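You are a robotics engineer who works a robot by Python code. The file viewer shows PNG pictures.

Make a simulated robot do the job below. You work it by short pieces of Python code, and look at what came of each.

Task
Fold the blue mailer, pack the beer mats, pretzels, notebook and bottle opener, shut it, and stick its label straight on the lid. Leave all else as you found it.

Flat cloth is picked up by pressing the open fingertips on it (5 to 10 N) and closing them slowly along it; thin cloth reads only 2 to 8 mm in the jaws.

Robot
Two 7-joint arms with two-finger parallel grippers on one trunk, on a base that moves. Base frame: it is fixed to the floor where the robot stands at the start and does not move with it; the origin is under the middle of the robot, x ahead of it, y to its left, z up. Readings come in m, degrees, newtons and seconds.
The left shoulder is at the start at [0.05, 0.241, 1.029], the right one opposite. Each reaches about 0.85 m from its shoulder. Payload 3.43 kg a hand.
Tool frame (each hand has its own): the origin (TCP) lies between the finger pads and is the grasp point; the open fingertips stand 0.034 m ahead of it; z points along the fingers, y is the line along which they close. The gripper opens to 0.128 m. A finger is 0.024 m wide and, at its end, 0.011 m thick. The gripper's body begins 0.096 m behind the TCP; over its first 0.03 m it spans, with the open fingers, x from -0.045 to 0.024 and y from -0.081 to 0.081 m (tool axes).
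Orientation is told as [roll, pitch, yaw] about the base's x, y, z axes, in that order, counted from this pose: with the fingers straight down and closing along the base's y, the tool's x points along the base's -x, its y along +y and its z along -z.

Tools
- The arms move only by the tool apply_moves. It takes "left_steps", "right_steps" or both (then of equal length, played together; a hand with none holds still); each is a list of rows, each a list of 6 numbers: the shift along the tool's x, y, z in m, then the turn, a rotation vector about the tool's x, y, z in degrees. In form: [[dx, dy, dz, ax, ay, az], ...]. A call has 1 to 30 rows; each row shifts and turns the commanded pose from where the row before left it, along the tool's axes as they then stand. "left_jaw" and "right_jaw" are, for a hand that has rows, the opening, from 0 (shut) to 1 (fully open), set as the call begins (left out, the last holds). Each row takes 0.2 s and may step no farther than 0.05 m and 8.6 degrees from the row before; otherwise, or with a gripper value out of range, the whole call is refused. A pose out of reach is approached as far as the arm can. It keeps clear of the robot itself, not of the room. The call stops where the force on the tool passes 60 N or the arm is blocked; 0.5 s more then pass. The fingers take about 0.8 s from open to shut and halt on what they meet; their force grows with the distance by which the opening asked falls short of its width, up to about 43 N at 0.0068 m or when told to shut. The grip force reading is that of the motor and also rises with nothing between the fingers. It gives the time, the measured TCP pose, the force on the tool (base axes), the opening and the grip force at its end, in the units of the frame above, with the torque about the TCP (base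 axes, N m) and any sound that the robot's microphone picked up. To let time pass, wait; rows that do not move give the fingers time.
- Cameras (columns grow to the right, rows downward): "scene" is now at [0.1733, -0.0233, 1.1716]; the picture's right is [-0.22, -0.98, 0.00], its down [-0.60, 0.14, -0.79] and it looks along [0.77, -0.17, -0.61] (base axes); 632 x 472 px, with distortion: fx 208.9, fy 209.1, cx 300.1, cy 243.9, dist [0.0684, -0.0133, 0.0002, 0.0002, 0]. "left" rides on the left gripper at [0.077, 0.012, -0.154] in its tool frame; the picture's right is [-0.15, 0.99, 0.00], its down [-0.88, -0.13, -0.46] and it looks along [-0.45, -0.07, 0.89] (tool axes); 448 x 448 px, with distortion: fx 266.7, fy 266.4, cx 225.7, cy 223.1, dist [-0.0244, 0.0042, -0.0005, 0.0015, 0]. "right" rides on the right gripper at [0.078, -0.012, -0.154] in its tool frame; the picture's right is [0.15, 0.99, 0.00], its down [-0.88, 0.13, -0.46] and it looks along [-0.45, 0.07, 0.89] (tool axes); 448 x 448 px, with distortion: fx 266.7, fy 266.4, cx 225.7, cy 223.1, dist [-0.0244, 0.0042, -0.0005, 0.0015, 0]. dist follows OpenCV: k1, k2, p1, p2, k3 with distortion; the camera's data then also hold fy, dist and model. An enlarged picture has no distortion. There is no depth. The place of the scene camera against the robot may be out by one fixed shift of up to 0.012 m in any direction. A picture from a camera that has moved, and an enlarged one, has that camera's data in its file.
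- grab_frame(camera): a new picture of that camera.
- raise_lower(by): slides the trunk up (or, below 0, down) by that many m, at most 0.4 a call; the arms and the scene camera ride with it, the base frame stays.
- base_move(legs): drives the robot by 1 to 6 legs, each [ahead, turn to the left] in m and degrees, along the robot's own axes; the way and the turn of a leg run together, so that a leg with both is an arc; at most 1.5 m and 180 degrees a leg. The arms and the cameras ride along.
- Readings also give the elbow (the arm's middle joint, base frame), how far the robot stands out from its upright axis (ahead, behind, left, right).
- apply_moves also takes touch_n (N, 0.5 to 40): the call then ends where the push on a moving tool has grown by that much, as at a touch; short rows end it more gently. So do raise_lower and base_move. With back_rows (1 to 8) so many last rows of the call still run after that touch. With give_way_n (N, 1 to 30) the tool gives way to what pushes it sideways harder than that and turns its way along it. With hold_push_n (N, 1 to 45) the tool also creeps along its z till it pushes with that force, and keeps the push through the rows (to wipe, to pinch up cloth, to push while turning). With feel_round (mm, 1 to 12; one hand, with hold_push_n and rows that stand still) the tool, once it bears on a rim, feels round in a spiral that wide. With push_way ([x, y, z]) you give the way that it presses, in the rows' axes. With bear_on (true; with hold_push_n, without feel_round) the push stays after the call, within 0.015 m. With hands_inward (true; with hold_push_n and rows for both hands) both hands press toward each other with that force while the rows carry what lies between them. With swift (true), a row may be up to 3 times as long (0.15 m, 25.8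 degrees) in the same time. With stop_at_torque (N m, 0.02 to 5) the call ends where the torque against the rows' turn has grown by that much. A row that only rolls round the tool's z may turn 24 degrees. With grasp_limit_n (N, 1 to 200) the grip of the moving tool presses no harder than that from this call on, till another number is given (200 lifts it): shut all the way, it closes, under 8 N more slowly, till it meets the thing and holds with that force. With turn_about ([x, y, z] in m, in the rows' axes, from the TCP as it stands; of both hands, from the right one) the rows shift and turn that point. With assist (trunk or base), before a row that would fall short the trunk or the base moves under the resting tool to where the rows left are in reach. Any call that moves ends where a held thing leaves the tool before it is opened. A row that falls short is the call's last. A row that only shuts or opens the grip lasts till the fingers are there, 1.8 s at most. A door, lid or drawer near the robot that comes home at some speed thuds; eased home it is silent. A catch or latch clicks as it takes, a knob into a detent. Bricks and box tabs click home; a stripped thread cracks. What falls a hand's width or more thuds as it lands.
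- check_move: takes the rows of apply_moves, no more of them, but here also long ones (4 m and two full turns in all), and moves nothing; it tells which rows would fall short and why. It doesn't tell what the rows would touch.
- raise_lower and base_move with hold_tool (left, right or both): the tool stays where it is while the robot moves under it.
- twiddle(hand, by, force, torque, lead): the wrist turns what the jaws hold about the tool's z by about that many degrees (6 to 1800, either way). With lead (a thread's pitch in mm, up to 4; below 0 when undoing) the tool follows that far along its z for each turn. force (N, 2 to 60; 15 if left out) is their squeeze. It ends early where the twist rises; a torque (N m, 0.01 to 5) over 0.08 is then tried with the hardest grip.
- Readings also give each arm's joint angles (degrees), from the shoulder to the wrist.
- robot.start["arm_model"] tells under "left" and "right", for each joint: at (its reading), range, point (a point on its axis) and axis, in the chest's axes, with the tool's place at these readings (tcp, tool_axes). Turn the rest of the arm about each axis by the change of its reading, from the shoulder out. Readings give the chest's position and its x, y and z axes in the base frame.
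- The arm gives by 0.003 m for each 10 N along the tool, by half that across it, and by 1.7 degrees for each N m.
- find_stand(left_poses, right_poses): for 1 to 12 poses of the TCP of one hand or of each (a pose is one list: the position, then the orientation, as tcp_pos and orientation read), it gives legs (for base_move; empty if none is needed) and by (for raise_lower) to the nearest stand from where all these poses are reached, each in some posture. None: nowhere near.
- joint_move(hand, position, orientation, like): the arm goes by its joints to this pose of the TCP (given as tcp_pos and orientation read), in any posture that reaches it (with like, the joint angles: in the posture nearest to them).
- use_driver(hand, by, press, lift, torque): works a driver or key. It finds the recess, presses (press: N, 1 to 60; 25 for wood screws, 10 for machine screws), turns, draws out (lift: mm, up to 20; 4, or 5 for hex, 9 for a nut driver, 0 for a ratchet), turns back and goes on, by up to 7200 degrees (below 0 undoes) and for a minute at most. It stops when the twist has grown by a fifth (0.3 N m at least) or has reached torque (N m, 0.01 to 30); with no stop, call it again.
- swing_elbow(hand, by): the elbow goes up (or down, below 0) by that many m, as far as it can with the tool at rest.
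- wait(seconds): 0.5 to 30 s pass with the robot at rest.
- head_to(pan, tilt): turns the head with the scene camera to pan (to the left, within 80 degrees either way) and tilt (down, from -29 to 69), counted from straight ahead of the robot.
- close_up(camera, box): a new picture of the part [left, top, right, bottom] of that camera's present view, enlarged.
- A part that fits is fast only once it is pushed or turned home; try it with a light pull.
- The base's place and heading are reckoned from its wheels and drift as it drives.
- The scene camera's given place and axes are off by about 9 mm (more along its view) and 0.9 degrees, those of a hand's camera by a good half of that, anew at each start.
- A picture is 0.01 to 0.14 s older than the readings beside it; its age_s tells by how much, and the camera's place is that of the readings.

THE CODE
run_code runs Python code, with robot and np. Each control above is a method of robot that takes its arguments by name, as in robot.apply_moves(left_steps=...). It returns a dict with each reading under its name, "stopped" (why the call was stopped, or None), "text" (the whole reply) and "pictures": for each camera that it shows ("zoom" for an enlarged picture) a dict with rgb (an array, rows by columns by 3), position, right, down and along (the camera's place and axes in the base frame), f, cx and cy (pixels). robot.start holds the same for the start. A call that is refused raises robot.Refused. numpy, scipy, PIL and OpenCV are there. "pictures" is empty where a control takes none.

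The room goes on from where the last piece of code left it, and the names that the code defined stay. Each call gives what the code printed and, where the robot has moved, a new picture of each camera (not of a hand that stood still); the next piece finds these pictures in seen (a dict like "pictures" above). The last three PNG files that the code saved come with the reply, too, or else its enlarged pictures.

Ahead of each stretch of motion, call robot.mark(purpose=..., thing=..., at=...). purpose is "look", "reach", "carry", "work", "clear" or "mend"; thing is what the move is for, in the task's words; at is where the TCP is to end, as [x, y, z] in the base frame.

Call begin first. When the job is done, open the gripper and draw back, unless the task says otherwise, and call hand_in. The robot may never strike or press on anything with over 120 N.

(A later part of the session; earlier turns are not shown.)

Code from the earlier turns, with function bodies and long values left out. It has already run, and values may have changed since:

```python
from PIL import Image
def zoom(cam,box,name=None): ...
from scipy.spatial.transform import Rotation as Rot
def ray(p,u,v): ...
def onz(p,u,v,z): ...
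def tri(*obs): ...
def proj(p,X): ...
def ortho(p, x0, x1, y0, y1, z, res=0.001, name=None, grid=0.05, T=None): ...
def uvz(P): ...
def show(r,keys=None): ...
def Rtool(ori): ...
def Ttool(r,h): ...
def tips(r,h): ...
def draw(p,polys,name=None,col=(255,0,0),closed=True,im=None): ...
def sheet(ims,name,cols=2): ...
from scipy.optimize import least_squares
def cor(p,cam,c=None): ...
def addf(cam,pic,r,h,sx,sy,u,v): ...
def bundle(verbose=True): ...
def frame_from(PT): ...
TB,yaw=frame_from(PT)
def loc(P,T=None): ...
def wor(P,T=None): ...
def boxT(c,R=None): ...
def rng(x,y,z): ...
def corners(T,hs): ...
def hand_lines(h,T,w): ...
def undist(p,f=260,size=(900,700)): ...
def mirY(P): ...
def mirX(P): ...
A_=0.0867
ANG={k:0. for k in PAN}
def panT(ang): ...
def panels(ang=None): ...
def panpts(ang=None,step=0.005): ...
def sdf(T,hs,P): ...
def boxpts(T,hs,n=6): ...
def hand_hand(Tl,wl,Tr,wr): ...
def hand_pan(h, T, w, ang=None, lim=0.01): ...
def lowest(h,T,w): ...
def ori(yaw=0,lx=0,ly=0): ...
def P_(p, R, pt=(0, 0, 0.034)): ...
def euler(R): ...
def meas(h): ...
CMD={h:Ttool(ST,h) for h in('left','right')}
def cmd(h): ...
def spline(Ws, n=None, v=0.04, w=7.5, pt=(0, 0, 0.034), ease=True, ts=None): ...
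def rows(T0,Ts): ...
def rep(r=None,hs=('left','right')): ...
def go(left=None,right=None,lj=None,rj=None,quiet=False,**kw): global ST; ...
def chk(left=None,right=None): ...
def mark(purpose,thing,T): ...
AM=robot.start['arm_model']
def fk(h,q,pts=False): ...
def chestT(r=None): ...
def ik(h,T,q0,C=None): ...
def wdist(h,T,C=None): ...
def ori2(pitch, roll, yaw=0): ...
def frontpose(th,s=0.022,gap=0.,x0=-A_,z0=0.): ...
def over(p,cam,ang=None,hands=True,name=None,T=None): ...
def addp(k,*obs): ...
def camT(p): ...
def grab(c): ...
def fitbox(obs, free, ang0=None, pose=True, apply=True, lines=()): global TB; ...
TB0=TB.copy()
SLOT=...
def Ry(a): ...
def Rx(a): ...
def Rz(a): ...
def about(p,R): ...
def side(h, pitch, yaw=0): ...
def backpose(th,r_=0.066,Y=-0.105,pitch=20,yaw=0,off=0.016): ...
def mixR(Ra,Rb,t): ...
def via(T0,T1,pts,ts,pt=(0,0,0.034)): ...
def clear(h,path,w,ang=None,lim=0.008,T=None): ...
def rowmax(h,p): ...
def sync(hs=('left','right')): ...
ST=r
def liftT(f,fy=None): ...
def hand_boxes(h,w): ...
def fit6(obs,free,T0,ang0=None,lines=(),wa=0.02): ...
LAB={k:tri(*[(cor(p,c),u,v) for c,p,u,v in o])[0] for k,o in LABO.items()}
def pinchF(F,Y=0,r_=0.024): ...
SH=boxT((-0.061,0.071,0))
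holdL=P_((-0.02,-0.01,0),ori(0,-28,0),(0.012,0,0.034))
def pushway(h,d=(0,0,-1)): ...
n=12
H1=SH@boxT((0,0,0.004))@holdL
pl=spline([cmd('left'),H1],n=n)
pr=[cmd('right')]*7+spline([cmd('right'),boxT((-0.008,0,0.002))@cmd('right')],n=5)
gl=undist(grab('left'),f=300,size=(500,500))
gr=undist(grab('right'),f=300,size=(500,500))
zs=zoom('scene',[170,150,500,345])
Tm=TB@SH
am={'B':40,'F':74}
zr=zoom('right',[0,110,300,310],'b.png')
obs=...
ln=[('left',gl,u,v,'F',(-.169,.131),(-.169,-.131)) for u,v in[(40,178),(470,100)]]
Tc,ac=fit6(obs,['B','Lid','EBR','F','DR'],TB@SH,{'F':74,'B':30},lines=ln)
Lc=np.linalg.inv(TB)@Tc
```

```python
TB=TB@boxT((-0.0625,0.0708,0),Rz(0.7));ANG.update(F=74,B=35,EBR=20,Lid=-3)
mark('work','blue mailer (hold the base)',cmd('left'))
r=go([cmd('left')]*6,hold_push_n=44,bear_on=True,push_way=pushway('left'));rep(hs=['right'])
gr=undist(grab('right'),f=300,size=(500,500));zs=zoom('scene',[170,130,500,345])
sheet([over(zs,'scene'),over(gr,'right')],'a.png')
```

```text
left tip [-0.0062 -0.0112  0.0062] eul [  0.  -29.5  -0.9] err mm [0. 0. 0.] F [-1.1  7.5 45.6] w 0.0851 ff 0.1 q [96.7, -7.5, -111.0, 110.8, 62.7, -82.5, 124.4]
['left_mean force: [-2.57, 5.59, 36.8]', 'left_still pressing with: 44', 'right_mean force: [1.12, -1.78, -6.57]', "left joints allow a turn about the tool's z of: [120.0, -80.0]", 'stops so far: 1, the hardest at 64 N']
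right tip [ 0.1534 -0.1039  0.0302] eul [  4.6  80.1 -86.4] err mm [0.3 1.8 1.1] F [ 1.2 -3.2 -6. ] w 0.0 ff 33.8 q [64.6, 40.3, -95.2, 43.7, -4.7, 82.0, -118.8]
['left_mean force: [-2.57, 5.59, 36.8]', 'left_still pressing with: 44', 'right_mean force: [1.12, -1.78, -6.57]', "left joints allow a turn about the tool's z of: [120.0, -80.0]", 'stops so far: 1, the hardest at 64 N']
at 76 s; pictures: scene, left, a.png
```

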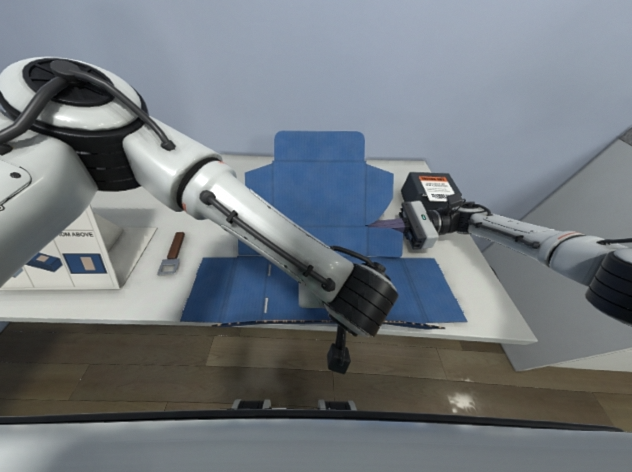

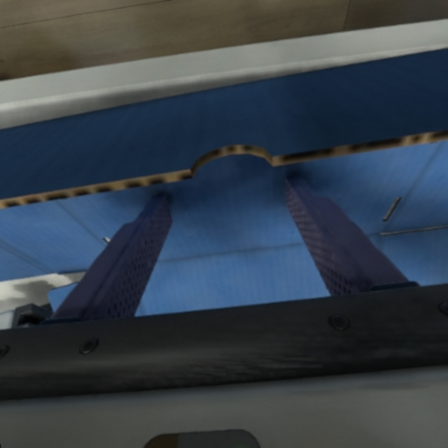

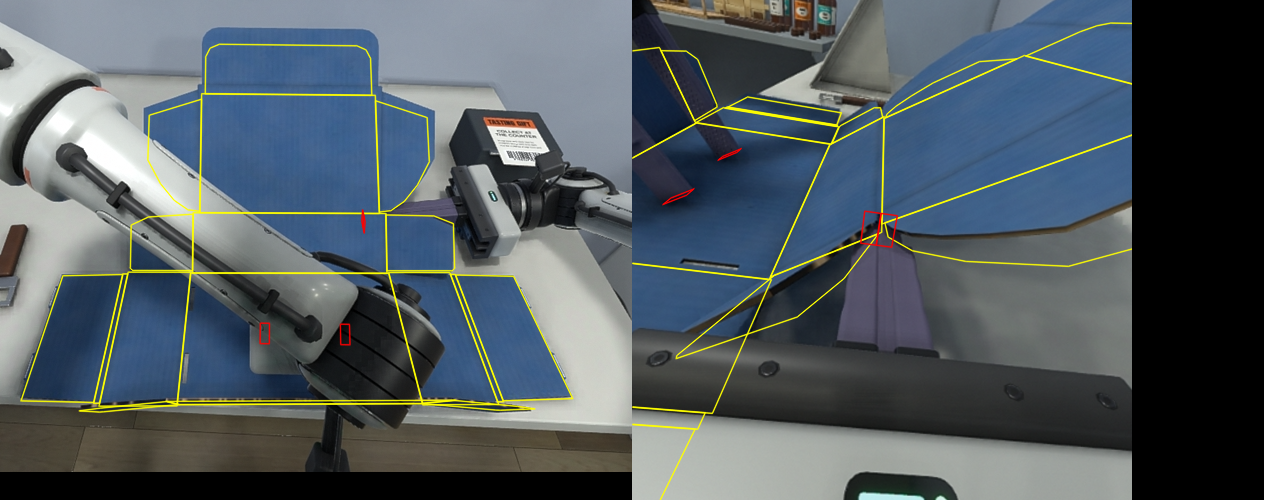

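```python
cB=(0.012,-0.011,0.034)
def backpose(th,r_=0.068,Y=-0.100,off=0.002):
    xs=[40,55,70,85,100,120,150]
    p=np.interp(th,xs,[10,14,18,21,22,22,23]);rho=np.interp(th,xs,[0,8,22,36,46,48,48]);psi=np.interp(th,xs,[3,3,5,6,5,2,0])
    R=side('right',p,-psi)@Rz(-rho);t=np.radians(th)
    return P_((A_+r_*np.cos(t)+off*np.sin(t),Y,r_*np.sin(t)-off*np.cos(t)),R,cB)
print(meas('right')[:3,3]+meas('right')[:3,:3]@cB,cmd('right')[:3,3]+cmd('right')[:3,:3]@cB,backpose(40)[:3,3]+backpose(40)[:3,:3]@cB)
labp=np.array([loc(LAB['nl']+(LAB['nr']-LAB['nl'])*a+(LAB['fl']-LAB['nl'])*b) for a in np.linspace(0,1,8) for b in np.linspace(0,1,8)])
def hand_pts(h,T,w,P): return min((round(float(sdf(T@Tb,hb,P).min()),4),k) for k,(Tb,hb) in hand_boxes(h,w).items())
for t in(40,55,70,85,100,110,120,130,145):
    T=backpose(t);print(t,hand_pan('right',T,0,{'B':t,'EBR':0,'Lid':0}),lowest('right',T,0),hand_pts('right',T,0,labp),hand_pan('left',meas('left'),0.085,{'B':t,'Lid':0}).keys(),hand_hand(meas('left'),0.085,T,0)[0])
print(chk(right=[backpose(t) for t in(55,70,85,100,110,120,130,145)]))
```

```text
[ 0.1423 -0.1016  0.0418] [ 0.1419 -0.1035  0.0408] [ 0.1401 -0.1     0.0422]
40 {'B': (-0.0001, 'tip-'), 'Lid': (0.006, 'tip-'), 'DR': (0.0058, 'tip-'), 'EBR': (-0.0068, 'fin-')} (0.0086, 'body') (0.014, 'wrist') dict_keys(['base']) 0.1426
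55 {'B': (-0.0007, 'tip-'), 'Lid': (0.0056, 'tip-'), 'DR': (0.0046, 'tip-'), 'EBR': (-0.0058, 'fin-')} (0.0241, 'body') (0.0218, 'wrist') dict_keys(['base']) 0.1349
70 {'B': (0.0011, 'tip-'), 'Lid': (0.005, 'tip-'), 'DR': (0.0037, 'tip-'), 'EBR': (-0.002, 'fin-')} (0.0342, 'body') (0.0421, 'wrist') dict_keys(['base']) 0.1249
85 {'B': (0.0024, 'tip-'), 'Lid': (0.0057, 'tip-'), 'DR': (0.0052, 'tip-'), 'EBR': (0.002, 'fin-')} (0.042, 'body') (0.074, 'wrist') dict_keys(['base']) 0.1124
100 {'B': (0.0027, 'tip-'), 'Lid': (0.0072, 'tip-'), 'DR': (0.008, 'fin-'), 'EBR': (0.0045, 'fin-')} (0.044, 'body') (0.0976, 'wrist') dict_keys(['base']) 0.0977
110 {'B': (0.0027, 'tip-'), 'Lid': (0.0083, 'tip-'), 'DR': (0.0089, 'fin-'), 'EBR': (0.0054, 'fin-')} (0.0413, 'body') (0.1084, 'wrist') dict_keys(['base']) 0.0872
120 {'B': (0.0028, 'tip-'), 'Lid': (0.0093, 'tip-'), 'DR': (0.0097, 'fin-'), 'EBR': (0.0065, 'fin-')} (0.0367, 'body') (0.1178, 'house') dict_keys(['base']) 0.0766
130 {'B': (0.0025, 'tip-'), 'EBR': (0.0082, 'fin-')} (0.0311, 'body') (0.1233, 'house') dict_keys(['base', 'Lid', 'T']) 0.0663
145 {'B': (0.0002, 'tip-'), 'EBR': (0.0083, 'tip-')} (0.0196, 'body') (0.1289, 'house') dict_keys(['base', 'Lid', 'T']) 0.0526
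every row is in reach
at 76 s; pictures: scene
```

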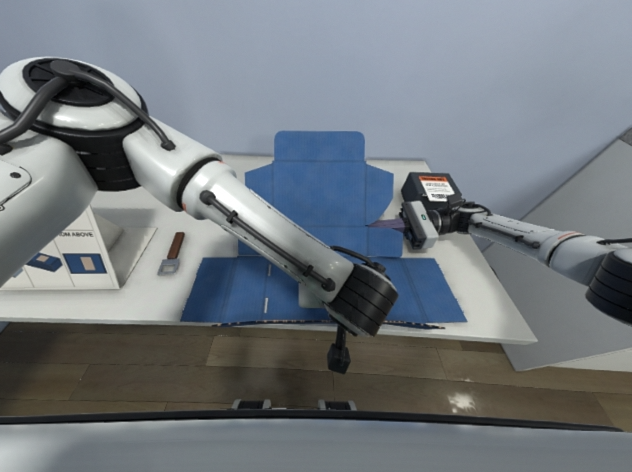

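```python
W=[cmd('right')]+[backpose(t,Y=-0.102) for t in(55,70,85,100)]
mark('work','blue mailer (fold back wall)',W[-1])
r=go(right=spline(W,n=14,pt=cB)+[W[-1]]*2);rep(hs=['left'])
gr=undist(grab('right'),f=300,size=(500,500));zs=zoom('scene',[170,60,520,345])
am={'B':99,'EBR':8,'Lid':0}
sheet([over(zs,'scene',am),over(gr,'right',am)],'a.png')
```

```text
right tip [ 0.0933 -0.099   0.0694] eul [ 61.2  39.2 -15. ] err mm [-0.2  1.7  2.4] F [ 3.   0.6 -1.7] w 0.0 ff 33.4 q [71.6, 56.4, -92.0, 75.5, -22.7, 69.4, -150.1]
['left_mean force: [-2.2, 6.11, 44.67]', 'left_still pressing with: 44', 'right_mean force: [3.19, 1.61, -2.55]', "right joints allow a turn about the tool's z of: [340.0, -30.0]", 'stops so far: 1, the hardest at 64 N']
left tip [-0.0063 -0.0113  0.0062] eul [  0.  -29.5  -0.9] err mm [-0.  -0.1  0. ] F [-0.8  6.9 44.5] w 0.0851 ff 0.0 q [96.6, -7.7, -111.2, 110.6, 62.5, -82.4, 124.4]
['left_mean force: [-2.2, 6.11, 44.67]', 'left_still pressing with: 44', 'right_mean force: [3.19, 1.61, -2.55]', "right joints allow a turn about the tool's z of: [340.0, -30.0]", 'stops so far: 1, the hardest at 64 N']
at 80 s; pictures: scene, right, a.png
```

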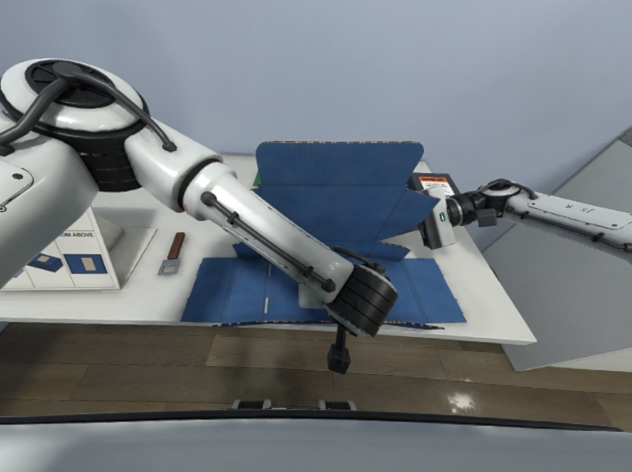

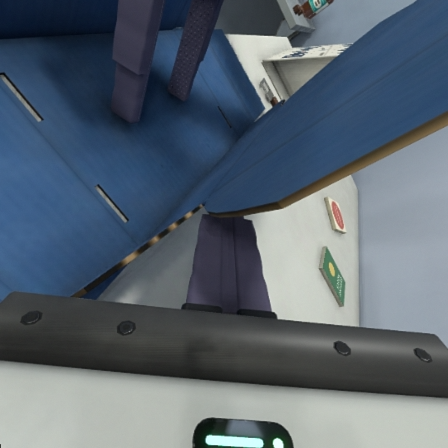

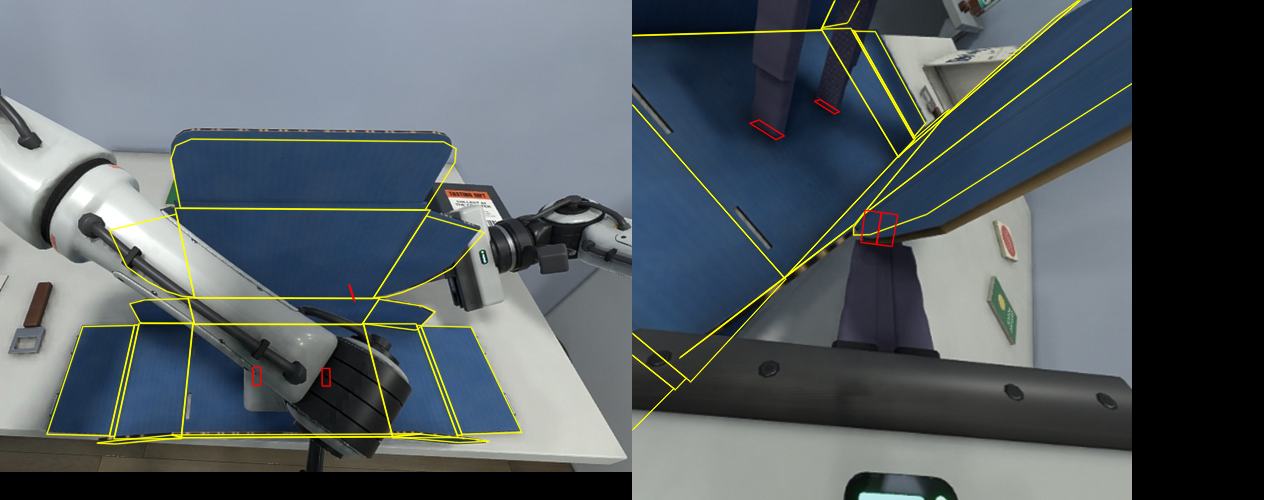

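```python
cH=(0.012,0,0.034)
p0=cmd('left')[:3,3]+cmd('left')[:3,:3]@cH;print(p0)
for lean in(8,11,14):
    T=about(p0,Ry(-lean))@cmd('left')
    print(lean,chk(left=[T]),hand_pan('left',T,0.085,{'B':100},0.02))
    for t in(130,135,140,145,148):
        lam=next(l for l in range(0,-45,-1) if not any(k in('Lid','T','DL','DR') for k in hand_pan('left',T,0.085,{'B':t,'Lid':l},0.002)))
        print('  ',t,lam,end='')
    print()
```

```text
[-0.0167 -0.0111  0.0003]
8 every row is in reach {'base': (0.0006, 'tip-'), 'F': (0.0172, 'body')}
   130 0   135 -5   140 -11   145 -19   148 -24
11 every row is in reach {'base': (0.0005, 'tip-'), 'F': (0.0122, 'body')}
   130 0   135 -1   140 -8   145 -16   148 -21
14 every row is in reach {'base': (0.0005, 'tip-'), 'F': (0.0087, 'body')}
   130 0   135 0   140 -5   145 -13   148 -17
at 80 s; pictures: scene
```

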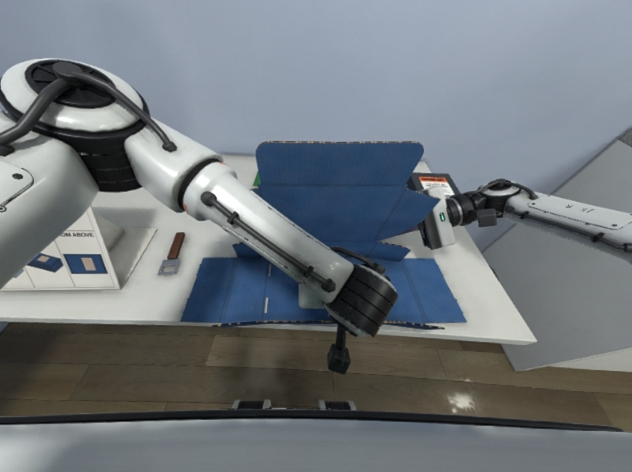

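```python
T=about(p0,Ry(-13))@cmd('left')
mark('work','blue mailer (hold the base)',T)
r=go(left=spline([cmd('left'),T],n=5,pt=cH),hold_push_n=32,bear_on=True,push_way=[float(x) for x in (about(p0,Ry(-6.5))@cmd('left'))[:3,:3].T@[0,0,-1]])
W=[cmd('right')]+[backpose(t,Y=-0.102) for t in(115,125,134)]
mark('work','blue mailer (crease back wall)',backpose(147))
r=go(right=spline(W,n=8,pt=cB)+[W[-1]]*2);rep(hs=['left'])
gr=undist(grab('right'),f=300,size=(500,500));zs=zoom('scene',[170,130,520,400])
am={'B':131,'EBR':0,'Lid':0}
sheet([over(zs,'scene',am),over(gr,'right',am)],'a.png')
```

```text
left tip [-0.0084 -0.0121  0.0079] eul [  0.2 -42.3  -1. ] err mm [0. 0. 0.] F [-2.3  3.  29. ] w 0.0851 ff 0.0 q [96.0, -15.1, -117.0, 114.0, 52.1, -91.4, 137.1]
['left_still pressing with: 32', "left joints allow a turn about the tool's z of: [20.0, -70.0]", 'stops so far: 1, the hardest at 64 N']
right tip [ 0.0584 -0.1013  0.0579] eul [ 62.3  37.7 -17.4] err mm [0.8 0.1 7. ] F [ 3.7 -3.4  8.1] w 0.0 ff 33.6 q [67.3, 64.3, -91.3, 87.6, -22.5, 61.0, -152.8]
['left_mean force: [-4.04, 4.05, 29.5]', 'left_still pressing with: 32', 'right_mean force: [4.9, -2.15, 8.88]', "right joints allow a turn about the tool's z of: [350.0, -20.0]", 'the left forearm leant on something, up to 9 N', 'stops so far: 1, the hardest at 64 N']
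left tip [-0.009  -0.0109  0.008 ] eul [  0.1 -42.3  -1.1] err mm [-0.6  1.2  0.1] F [-3.6  5.6 32.3] w 0.0852 ff 0.1 q [95.8, -15.0, -117.0, 114.2, 52.0, -91.4, 137.0]
['left_mean force: [-4.04, 4.05, 29.5]', 'left_still pressing with: 32', 'right_mean force: [4.9, -2.15, 8.88]', "right joints allow a turn about the tool's z of: [350.0, -20.0]", 'the left forearm leant on something, up to 9 N', 'stops so far: 1, the hardest at 64 N']
at 83 s; pictures: scene, right, left, a.png
```

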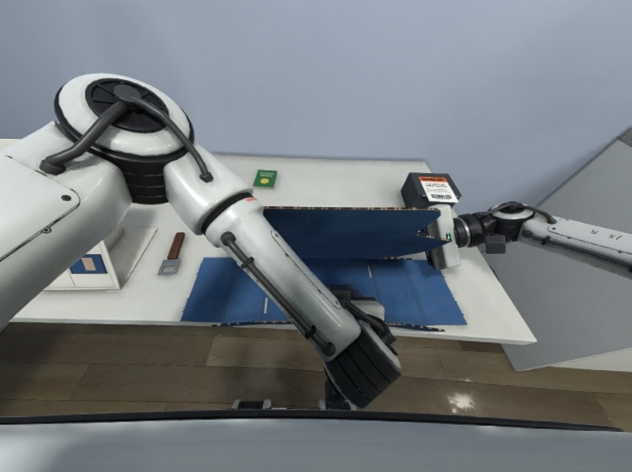

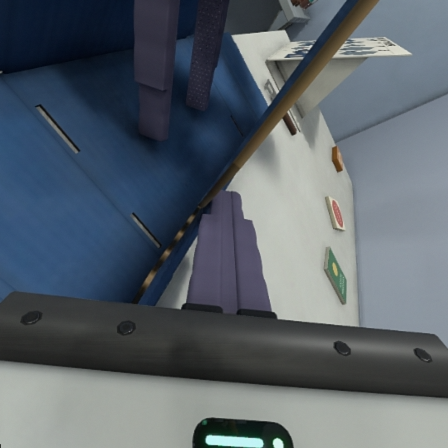

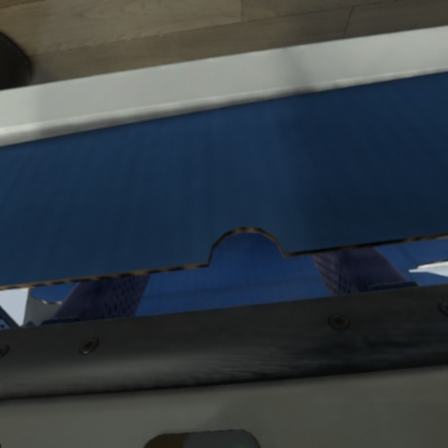

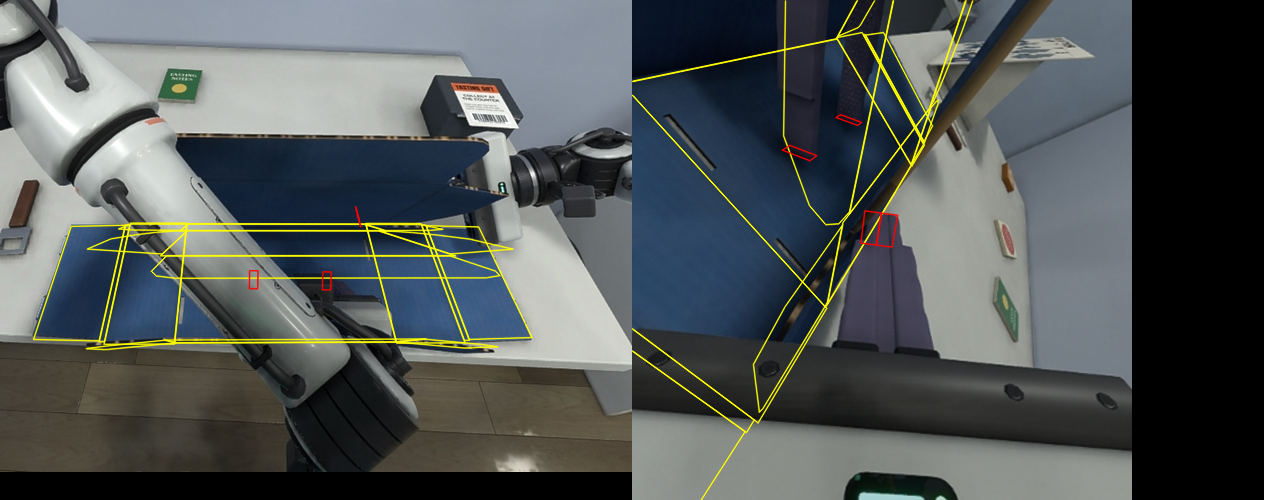

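```python
C=chestT();q=np.array(ST['left_joint angles']);_,PP=fk('left',q,True);PPb=wor(PP,C);print(PPb.round(3),loc(ST['left_elbow']))
def ik_el(h,T,q0,ang,C=None):
    C=chestT() if C is None else C;G=np.linalg.inv(C)@T;rg=np.array(AM[h]['range']);_,PP=fk(h,q0,True)
    ax=PP[5]-PP[1];ax/=np.linalg.norm(ax);E=PP[1]+Rot.from_rotvec(ax*np.radians(ang)).apply(PP[3]-PP[1])
    def f(q):
        A,P=fk(h,q,True);return np.r_[(A[:3,3]-G[:3,3])*1000,np.degrees(Rot.from_matrix(A[:3,:3].T@G[:3,:3]).as_rotvec())*3,(P[3]-E)*50]
    s_=least_squares(f,np.clip(q0,rg[:,0]+.01,rg[:,1]-.01),bounds=(rg[:,0],rg[:,1]));return s_.x,wor(fk(h,s_.x,True)[1][3],C),np.linalg.norm(s_.fun[:6])
Tq=C@fk('left',q)
for a in(-75,-60,-45,-30,-15,15,30,45,60,75):
    x,E,e=ik_el('left',Tq,q,a);print(a,x.round(0),E.round(3),round(e,2))
zs=zoom('scene',[190,170,350,290],'a.png')
```

```text
[[-0.329  0.243  0.329]
 [-0.327  0.307  0.329]
 [-0.239  0.282  0.339]
 [-0.035  0.205  0.351]
 [-0.074  0.129  0.303]
 [-0.19  -0.008  0.207]
 [-0.153 -0.009  0.166]] [-0.0341  0.2046  0.3506]
-75 [  56.   -3.  -95.  114.   16. -115.  102.] [-0.072  0.266  0.158] 1.7
-60 [  57.   -3.  -95.  114.   17. -115.  103.] [-0.069  0.264  0.163] 0.76
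-45 [  60.   -4.  -97.  114.   20. -114.  106.] [-0.062  0.262  0.174] 0.0
-30 [  72.   -6. -104.  114.   33. -109.  118.] [-0.038  0.25   0.232] 0.0
-15 [  84.  -10. -111.  114.   43. -101.  128.] [-0.029  0.23   0.292] 0.0
15 [ 107.  -21. -122.  114.   59.  -81.  144.] [-0.056  0.175  0.403] 0.0
30 [ 110.  -23. -123.  114.   61.  -77.  146.] [-0.065  0.167  0.417] 0.27
45 [ 111.  -23. -123.  114.   61.  -77.  146.] [-0.065  0.167  0.418] 0.6
60 [ 111.  -23. -123.  114.   61.  -77.  146.] [-0.065  0.167  0.419] 0.84
75 [ 111.  -23. -123.  114.   62.  -77.  146.] [-0.066  0.167  0.42 ] 0.98
at 83 s; pictures: a.png
```

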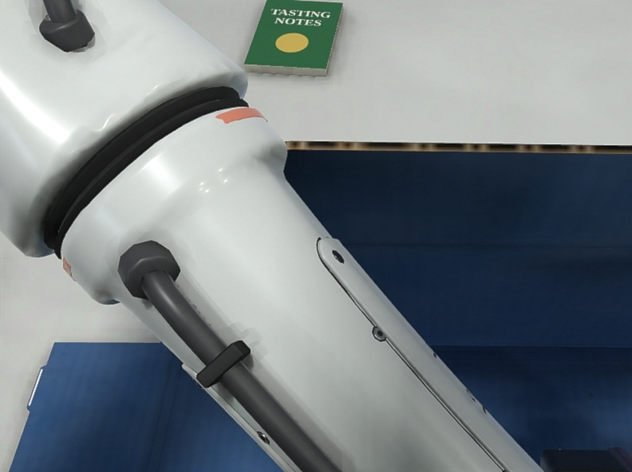

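```python
def segd(P,a,b):
    t=np.clip((P-a)@(b-a)/((b-a)@(b-a)),0,1);return np.linalg.norm(P-a-t[:,None]*(b-a),axis=1)
def arm_pan(h,q,ang=None,C=None,keys=None):
    C=chestT() if C is None else C;PP=wor(fk(h,q,True)[1],C);o={}
    for k,P in panpts(ang).items():
        if keys and k not in keys:continue
        o[k]=min(segd(P,PP[1],PP[3]).min()-0.052,segd(P,PP[3],PP[4]).min()-0.05,segd(P,PP[4],PP[5]).min()-0.04,segd(P,PP[5],PP[6]).min()-0.048)
    k=min(o,key=o.get);return round(float(o[k]),3),k
for a in(-45,-35,-25,-15,0,10,20,28):
    x,E,e=ik_el('left',Tq,q,a)
    out=[]
    for t in(125,147):
        lam=next((l for l in range(0,-60,-1) if arm_pan('left',x,{'B':t,'Lid':l},keys=('Lid','T','DL'))[0]>0),None);out.append((t,lam,arm_pan('left',x,{'B':t,'Lid':lam+1},keys=('Lid','T','DL'))))
    print(a,E.round(3),out)
```

```text
-45 [-0.062  0.262  0.174] [(125, -4, (0.0, 'DL')), (147, -36, (-0.0, 'DL'))]
-35 [-0.044  0.255  0.212] [(125, -10, (-0.001, 'DL')), (147, -37, (-0.0, 'DL'))]
-25 [-0.033  0.244  0.252] [(125, -10, (-0.001, 'T')), (147, -40, (-0.001, 'T'))]
-15 [-0.029  0.23   0.292] [(125, -17, (-0.0, 'T')), (147, -45, (-0.002, 'T'))]
0 [-0.035  0.205  0.351] [(125, -19, (-0.001, 'T')), (147, -44, (-0.001, 'T'))]
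10 [-0.047  0.186  0.387] [(125, -13, (0.0, 'T')), (147, -32, (-0.0, 'T'))]
20 [-0.065  0.167  0.417] [(125, 0, (0.002, 'T')), (147, -24, (-0.001, 'T'))]
28 [-0.065  0.167  0.417] [(125, 0, (0.002, 'T')), (147, -24, (-0.001, 'T'))]
at 83 s; pictures: none, as the robot has not moved
```

```python
mark('mend','blue mailer (room for the lid)',cmd('left'))
r=robot.swing_elbow(hand='left',by=0.065);ST=r;rep();print(loc(ST['left_elbow']))
gr=undist(grab('right'),f=300,size=(500,500));zs=zoom('scene',[170,130,520,400])
am={'B':126,'EBR':0,'Lid':-3}
sheet([over(zs,'scene',am),over(gr,'right',am)],'a.png')
```

```text
left tip [-0.0089 -0.011   0.0079] eul [  0.1 -42.5  -1.2] err mm [-0.6  1.2  0. ] F [-2.3  6.8 34.6] w 0.0852 ff 0.1 q [98.3, -16.3, -118.4, 114.2, 53.5, -89.2, 138.9]
right tip [ 0.0582 -0.1006  0.0577] eul [ 62.3  37.6 -17.3] err mm [0.7 0.8 6.8] F [ 3.  -3.9  8.8] w 0.0 ff 33.1 q [67.2, 64.2, -91.3, 87.5, -22.6, 61.0, -152.9]
['left hand out of reach, approached as far as the arm can: row 1', 'stops so far: 1, the hardest at 64 N']
[-0.0369  0.1981  0.3612]
at 84 s; pictures: scene, a.png
```

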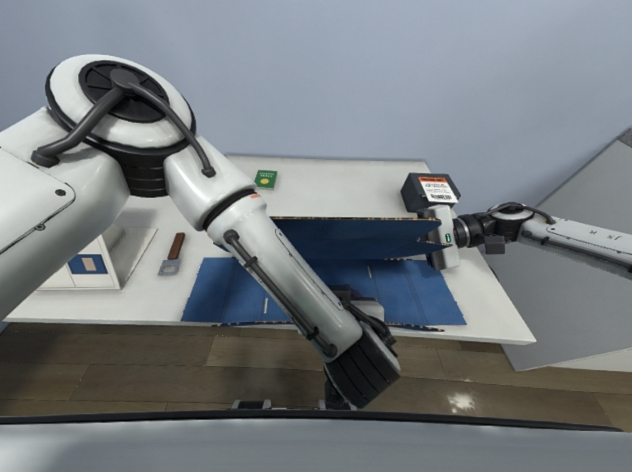

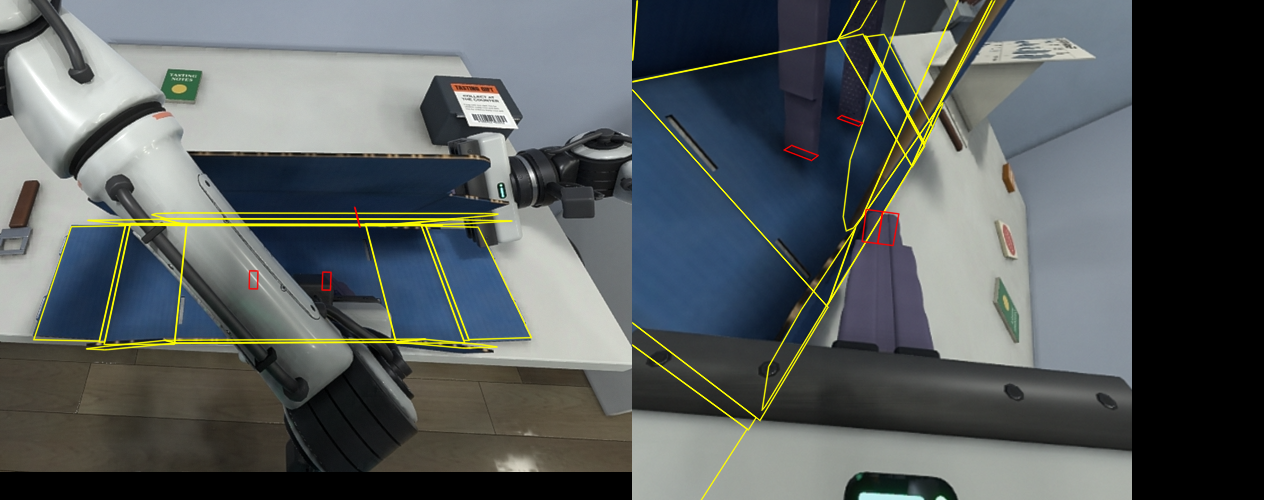

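```python
q=np.array(ST['left_joint angles']);Tq=chestT()@fk('left',q);qr=np.array(ST['right_joint angles'])
for dz in(0,0.05,0.08,0.11):
    C=chestT();C[2,3]+=dz
    x,e=ik('left',Tq,q,C)
    out=[]
    for t in(125,145):
        lam=next((l for l in range(0,-60,-1) if arm_pan('left',x,{'B':t,'Lid':l},C,keys=('Lid','T','DL'))[0]>0),None);out.append((t,lam))
    print(dz,x.round(0),wor(fk('left',x,True)[1][3],C).round(3),out,round(wdist('right',backpose(70),C),3),ik('right',backpose(147),qr,C)[0].round(0))
```

```text
0 [  96.  -15. -118.  114.   52.  -91.  138.] [-0.037  0.204  0.356] [(125, -18), (145, -41)] 0.553 [  64.   65.  -91.   89.  -24.   59. -153.]
0.05 [  90.  -18. -124.  109.   47.  -89.  140.] [-0.04   0.194  0.372] [(125, -17), (145, -35)] 0.572 [  59.   61.  -91.   83.  -23.   59. -160.]
0.08 [  86.  -18. -128.  106.   43.  -87.  141.] [-0.043  0.191  0.379] [(125, -16), (145, -34)] 0.586 [  56.   58.  -91.   78.  -22.   59. -163.]
0.11 [  81.  -18. -131.  102.   39.  -87.  140.] [-0.047  0.191  0.382] [(125, -14), (145, -32)] 0.6 [  53.   54.  -90.   72.  -21.   60. -167.]
at 84 s; pictures: none, as the robot has not moved
```

```python
for turn,back in((10,0),(20,0),(30,0),(0,0.06),(15,0.05),(25,0.04)):
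    C=chestT()@boxT((-back,0,0),Rz(turn))
    x,e=ik('left',Tq,q,C)
    out=[]
    for t in(135,145):
        lam=next((l for l in range(0,-60,-1) if arm_pan('left',x,{'B':t,'Lid':l},C,keys=('Lid','T','DL'))[0]>0),None);out.append((t,lam))
    print(turn,back,x.round(0),round(e,1),wor(fk('left',x,True)[1][3],C).round(3),out,round(wdist('right',backpose(65),C),3),ik('right',backpose(147),qr,C)[0].round(0))
```

```text
10 0 [  91.  -19. -114.  109.   47.  -91.  127.] 0.0 [-0.069  0.24   0.328] [(135, -19), (145, -31)] 0.528 [  60.   81.  -92.   97.  -18.   55. -160.]
20 0 [  77.  -21. -108.  104.   35.  -95.  110.] 0.0 [-0.113  0.278  0.263] [(135, -9), (145, -22)] 0.503 [  60.   96. -100.  103.   -9.   54. -171.]
30 0 [  50.  -22.  -98.   99.   11. -100.   81.] 0.0 [-0.204  0.288  0.15 ] [(135, 0), (145, -13)] 0.487 [  80.  112. -122.  105.  -12.   57. -172.]
0 0.06 [  98.  -11. -119.  108.   51.  -83.  129.] 0.0 [-0.09   0.23   0.362] [(135, -14), (145, -25)] 0.612 [  67.   55.  -90.   73.  -24.   66. -152.]
15 0.05 [  90.  -20. -113.   99.   45.  -83.  116.] 0.0 [-0.136  0.264  0.326] [(135, -7), (145, -20)] 0.557 [  60.   81.  -91.   89.  -15.   59. -161.]
25 0.04 [  64.  -21. -100.   95.   23.  -93.   90.] 0.0 [-0.192  0.294  0.203] [(135, 0), (145, -13)] 0.526 [  63.   97. -103.   97.   -6.   58. -172.]
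at 84 s; pictures: none, as the robot has not moved
```

```python
W=[cmd('right')]+[backpose(t,Y=-0.102) for t in(118,100,85,70)]+[backpose(55,Y=-0.108)]
print(chk(right=W[1:]))
mark('clear','blue mailer (back wall)',W[-1])
r=go(right=spline(W,n=14,pt=cB)+[W[-1]]*2);rep(hs=['left'])
gr=undist(grab('right'),f=300,size=(500,500));zs=zoom('scene',[170,60,520,345])
am={'B':60,'EBR':0,'Lid':-8}
sheet([over(zs,'scene',am),over(gr,'right',am)],'a.png')
```

```text
every row is in reach
right tip [ 0.1395 -0.1089  0.0447] eul [ 30.9  73.8 -55.5] err mm [-0.8  0.9  0.1] F [-0.2 -1.2 -0.6] w 0.0 ff 33.4 q [67.6, 43.8, -94.3, 49.9, -11.1, 81.2, -122.7]
['left_mean force: [-4.6, 3.78, 33.3]', 'right_mean force: [0.67, 0.06, 0.05]', "right joints allow a turn about the tool's z of: [310.0, -50.0]", 'the left forearm leant on something, up to 4 N', 'stops so far: 1, the hardest at 64 N']
left tip [-0.0089 -0.0109  0.008 ] eul [  0.1 -42.3  -1. ] err mm [-0.5  1.2  0.1] F [-4.7  5.  32.9] w 0.0852 ff 0.1 q [98.4, -16.3, -118.2, 114.2, 53.7, -89.2, 138.8]
['left_mean force: [-4.6, 3.78, 33.3]', 'right_mean force: [0.67, 0.06, 0.05]', "right joints allow a turn about the tool's z of: [310.0, -50.0]", 'the left forearm leant on something, up to 4 N', 'stops so far: 1, the hardest at 64 N']
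at 88 s; pictures: scene, right, a.png
```

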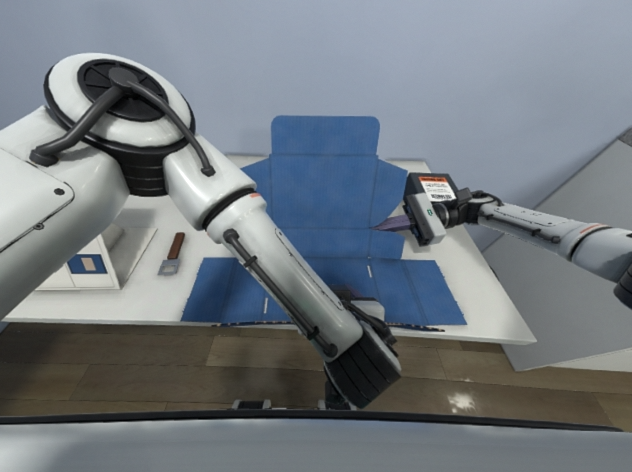

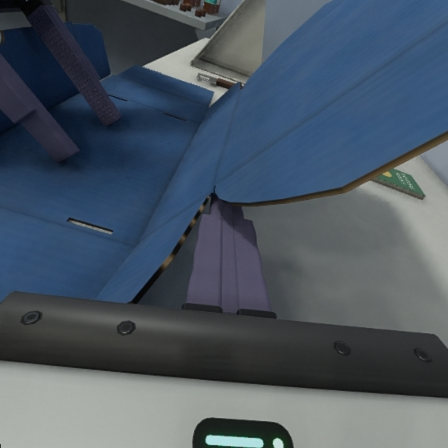

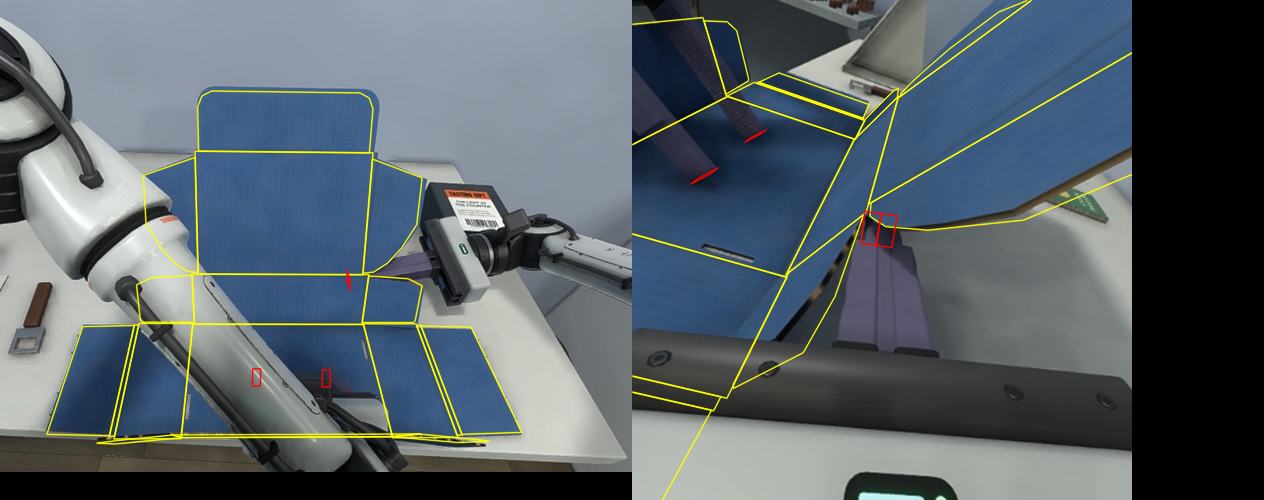

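```python
zs=zoom('scene',[230,105,470,345],'a.png');zr=zoom('right',[40,60,340,320],'b.png')
```

```text
at 88 s; pictures: a.png, b.png
```

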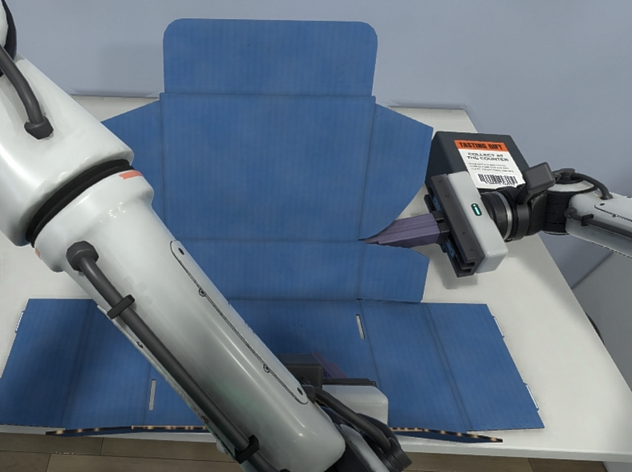

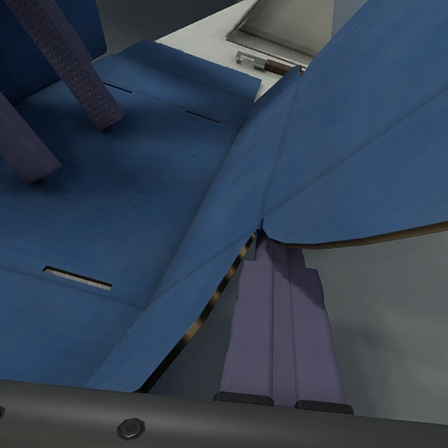

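```python
obs=[('scene',zs,u,v,k,xy) for u,v,k,xy in [(28,299,'IL',(.082,.302)),(151,410,'base',SLOT['FLn']),(154,379,'base',SLOT['FLf']),(358,314,'base',SLOT['BRf']),(363,339,'base',SLOT['BRn']),(486,304,'IR',(.082,-.302)),(544,427,'IR',(-.082,-.302)),(433,127,'DR',(.305,-.194)),(375,96,'Lid',(.337,-.122)),(360,240,'Lid',(.168,-.124)),(160,93,'Lid',(.337,.122)),(428,259,'EBR',(.151,-.214)),(421,300,'EBR',(.093,-.214)),(502,440,'EFR',(-.151,-.214)),(46,433,'EFL',(-.151,.214))]]
obs+=[('right',zr,u,v,k,xy) for u,v,k,xy in [(45,268,'base',SLOT['BRn']),(111,288,'base',SLOT['BRf']),(259,229,'B',(.168,-.131)),(186,332,'EBR',(.162,-.191)),(186,111,'base',SLOT['BLn']),(220,122,'base',SLOT['BLf']),(262,79,'IL',(.082,.302))]]
ln=[('scene',zs,170,428,'F',(-.169,.131),(-.169,-.131))]
fitbox(obs,['B','Lid','EBR','F','DR','EFR','EFL'],{'B':58,'Lid':-5,'EBR':12},lines=ln)
sheet([over(zs,'scene'),over(zr,'right')],'a.png')
print(hand_pan('right',meas('right'),0))
```

```text
shift [-0.0013  0.0009 -0.5547] {'B': np.float64(57.5), 'Lid': np.float64(-0.3), 'EBR': np.float64(8.2), 'F': np.float64(74.1), 'DR': np.float64(0.4), 'EFR': np.float64(-5.5), 'EFL': np.float64(-2.9)} res mm [ 0.5  0.4 -0.5 -0.2 -0.3  0.8 -0.9  0.2 -0.1 -1.6 -0.2 -0.8  1.2  2.6 -0.  -0.9 -0.3 -0.5 -1.4  0.  -0.1 -0.7  4.2 -3.8  3.1 -1.4  4.2 -0.1 -3.
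 -0.1 -0.3 -0.5 -1.2 -1.2 -1.  -0.4  3.2 -3.6  0.5  1.2 -0.9  1.4  0.1  6.8 -0. ]
{'B': (0.0044, 'tip-'), 'Lid': (0.0097, 'tip-'), 'DR': (0.009, 'tip-'), 'EBR': (0.0015, 'fin-')}
at 88 s; pictures: a.png
```

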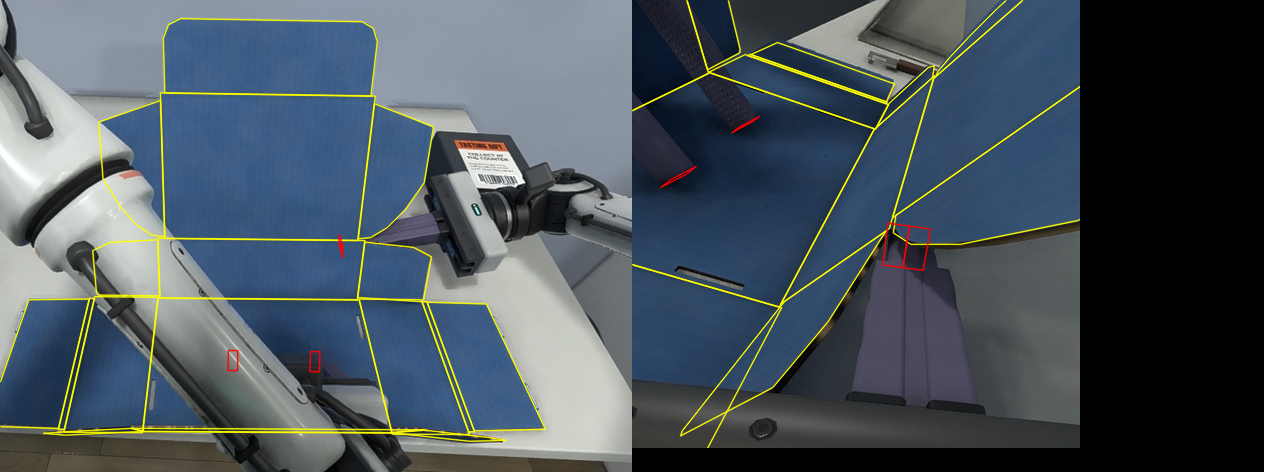

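```python
cS=(-0.012,0,0.034)
holdS=P_((-0.032,0.100,0),side('left',20),cS);wS=0.064
for t in(60,130,140,146,150):
    print(t,hand_pan('left',holdS,wS,{'B':t,'Lid':0,'EBL':0},0.012))
def est_cmd(h):
    F=np.array(ST.get(h+'_mean force',ST[h+'_wrist_force']));T=Ttool(ST,h);T[:3,3]-=F*np.array([0.0007,0.0007,0.0005]);CMD[h]=T
est_cmd('left');print(cmd('left')[:3,3]-meas('left')[:3,3])
H1=boxT((0,0,0.018))@holdS
Ws=[cmd('left'),P_((-0.008,-0.005,0.03),ori(5,-36,3)),P_((-0.01,0.03,0.05),ori(35,-18,22)),P_((-0.025,0.07,0.045),ori(70,-5,48)),H1]
pl=spline(Ws);print(len(pl),rowmax('left',pl))
for i,T in enumerate(pl):
    d=hand_pan('left',T,0.075,None,0.018)
    if d:print(i,d)
print(chk(left=pl+[holdS]))
q=np.array(ST['left_joint angles']);C=chestT()
cardP=loc(wor([(x,y,(x+0.083)/0.149*0.267) for x in np.linspace(-0.083,0.066,10) for y in np.linspace(0.534,0.9,12)]+[(0.107,0.54,0),(0.09,0.54,0.13)],TB0))
def arm_pts(h,q,P,C=None):
    C=chestT() if C is None else C;PP=wor(fk(h,q,True)[1],C)
    return round(float(min(segd(P,PP[1],PP[3]).min()-0.052,segd(P,PP[3],PP[4]).min()-0.06,segd(P,PP[4],PP[5]).min()-0.042,segd(P,PP[5],PP[6]).min()-0.055)),3)
for T in pl[2::3]+[holdS]:
    q,e=ik('left',T,q,C);print(q.round(0),round(e,1),wor(fk('left',q,True)[1][3],C).round(2),arm_pts('left',q,cardP),arm_pan('left',q))
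print(arm_pan('left',q,{'B':147}))
```

```text
60 {'base': (0.0005, 'tip+'), 'F': (0.0117, 'tip+'), 'EFL': (0.0103, 'fin+'), 'SL': (0.0115, 'tip-')}
130 {'base': (0.0005, 'tip+'), 'F': (0.0117, 'tip+'), 'EFL': (0.0103, 'fin+'), 'SL': (0.0115, 'tip-')}
140 {'base': (0.0005, 'tip+'), 'F': (0.0117, 'tip+'), 'EBL': (0.0103, 'body'), 'EFL': (0.0103, 'fin+'), 'SL': (0.0115, 'tip-')}
146 {'base': (0.0005, 'tip+'), 'F': (0.0117, 'tip+'), 'B': (0.0082, 'fin-'), 'DL': (0.0078, 'fin-'), 'EBL': (0.005, 'fin-'), 'EFL': (0.0103, 'fin+'), 'SL': (0.0115, 'tip-')}
150 {'base': (0.0005, 'tip+'), 'F': (0.0117, 'tip+'), 'B': (0.0038, 'fin-'), 'Lid': (0.0085, 'tip-'), 'DL': (0.0027, 'fin-'), 'EBL': (0.0014, 'fin-'), 'EFL': (0.0103, 'fin+'), 'SL': (0.0115, 'tip-')}
[ 0.0023 -0.0034 -0.0166]
20 (np.float64(0.025), np.float64(7.3))
0 {'base': (-0.0003, 'tip+'), 'F': (0.0108, 'body')}
16 {'F': (0.0178, 'fin+'), 'EFL': (0.0178, 'fin+')}
17 {'F': (0.0149, 'tip+'), 'EFL': (0.0145, 'fin+')}
18 {'F': (0.0122, 'tip+'), 'EFL': (0.0115, 'fin+')}
19 {'F': (0.0111, 'tip+'), 'EFL': (0.0102, 'fin+')}
every row is in reach
[  98.   -1. -109.  121.   57.  -84.  139.] 0.0 [-0.02  0.28  0.37] 0.208 (0.091, 'F')
[  93.   16. -102.  126.   58.  -75.  142.] 0.0 [-0.03  0.37  0.34] 0.149 (0.113, 'F')
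[ 86.  31. -96. 129.  62. -64. 144.] 0.0 [-0.06  0.45  0.31] 0.136 (0.116, 'F')
[ 78.  45. -92. 129.  70. -51. 142.] 0.0 [-0.1   0.51  0.28] 0.138 (0.111, 'EFL')
[ 68.  56. -89. 127.  85. -37. 135.] 0.0 [-0.15  0.55  0.26] 0.148 (0.092, 'EFL')
[ 52.  62. -80. 118. 122. -32. 102.] 0.0 [-0.2   0.57  0.23] 0.112 (0.076, 'EFL')
[ 39.  60. -73. 111. 136. -36.  88.] 0.0 [-0.22  0.56  0.2 ] 0.082 (0.037, 'IL')
(0.037, 'IL')
at 88 s; pictures: scene
```

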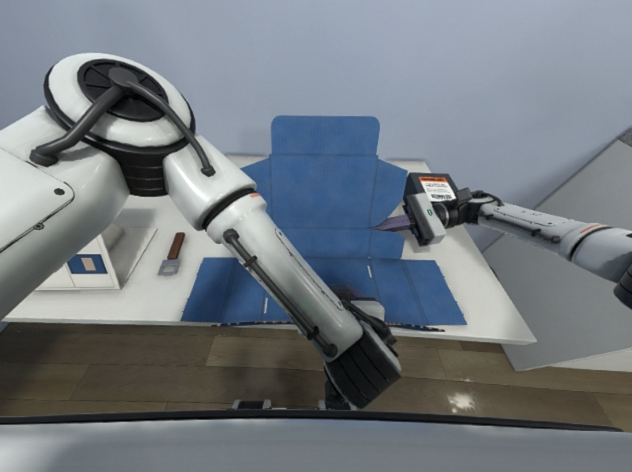

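```python
mark('reach','blue mailer (hold the base)',holdS)
pr=spline([cmd('right'),boxT((0.003,0,-0.002))@cmd('right')],n=2)
r=go(pl,pr,lj=wS)
gl=undist(grab('left'),f=300,size=(500,500));zs=zoom('scene',[170,60,520,345])
sheet([over(zs,'scene'),over(gl,'left')],'a.png')
```

```text
left tip [-0.0343  0.1007  0.0336] eul [ 4.6 69.7 94.3] err mm [-2.   4.7  4.5] F [-0.3  0.9 -0.5] w 0.0639 ff 0.1 q [45.1, 63.5, -77.9, 114.3, 139.1, -35.2, 90.2]
right tip [ 0.1466 -0.1087  0.043 ] eul [ 30.4  73.8 -55.4] err mm [0.9 0.6 0.5] F [-0.   1.4 -0.4] w 0.0 ff 33.2 q [68.1, 42.8, -95.8, 48.4, -9.9, 81.7, -123.5]
["left joints allow a turn about the tool's z of: [280.0, -100.0]", "right joints allow a turn about the tool's z of: [310.0, -50.0]", 'stops so far: 1, the hardest at 64 N']
at 93 s; pictures: scene, right, left, a.png
```

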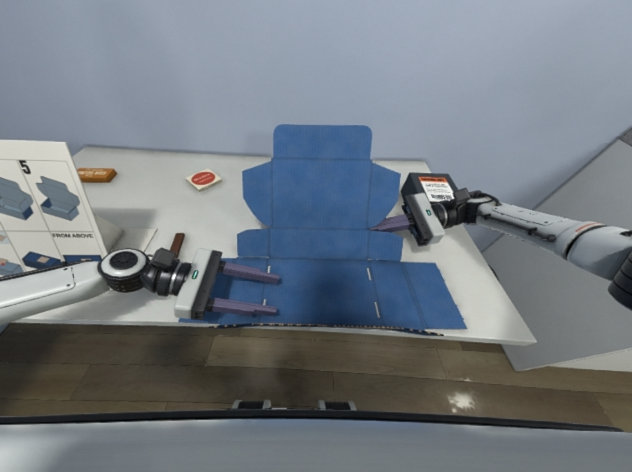

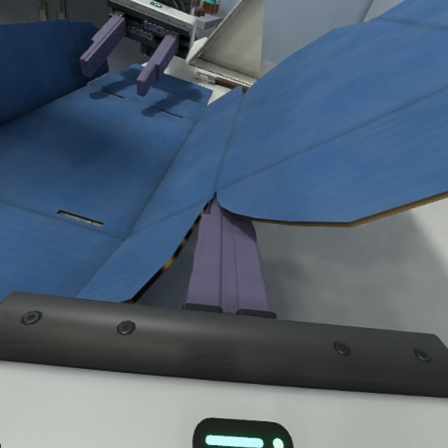

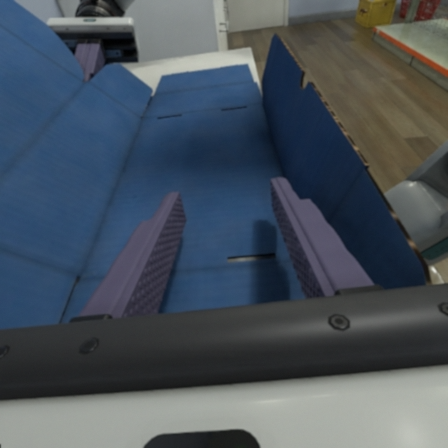

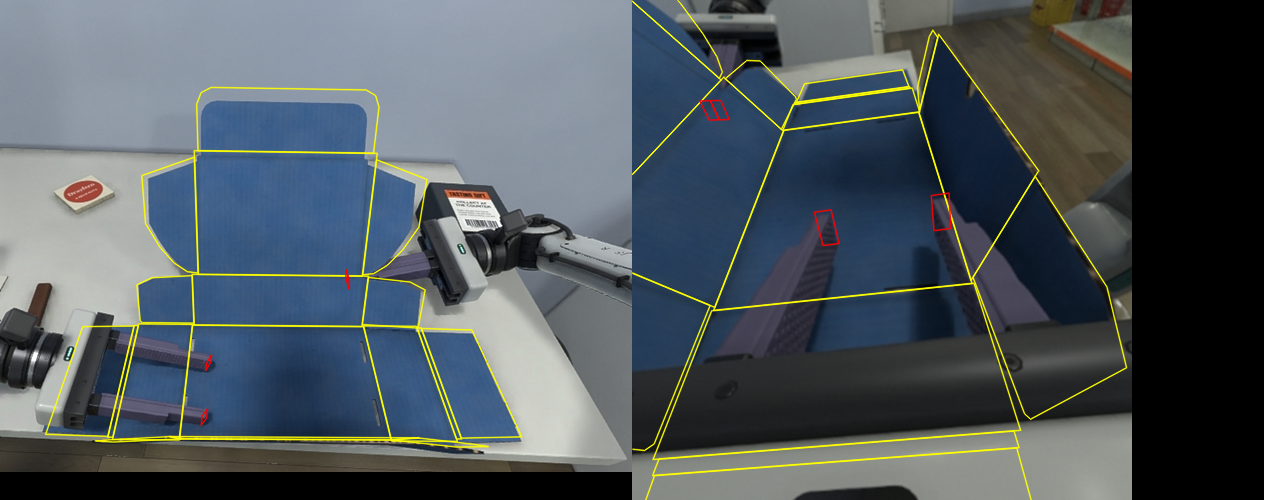

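```python
zs=zoom('scene',[230,105,480,345],'a.png');zl=zoom('left',[120,20,340,280],'b.png')
```

```text
at 93 s; pictures: a.png, b.png
```

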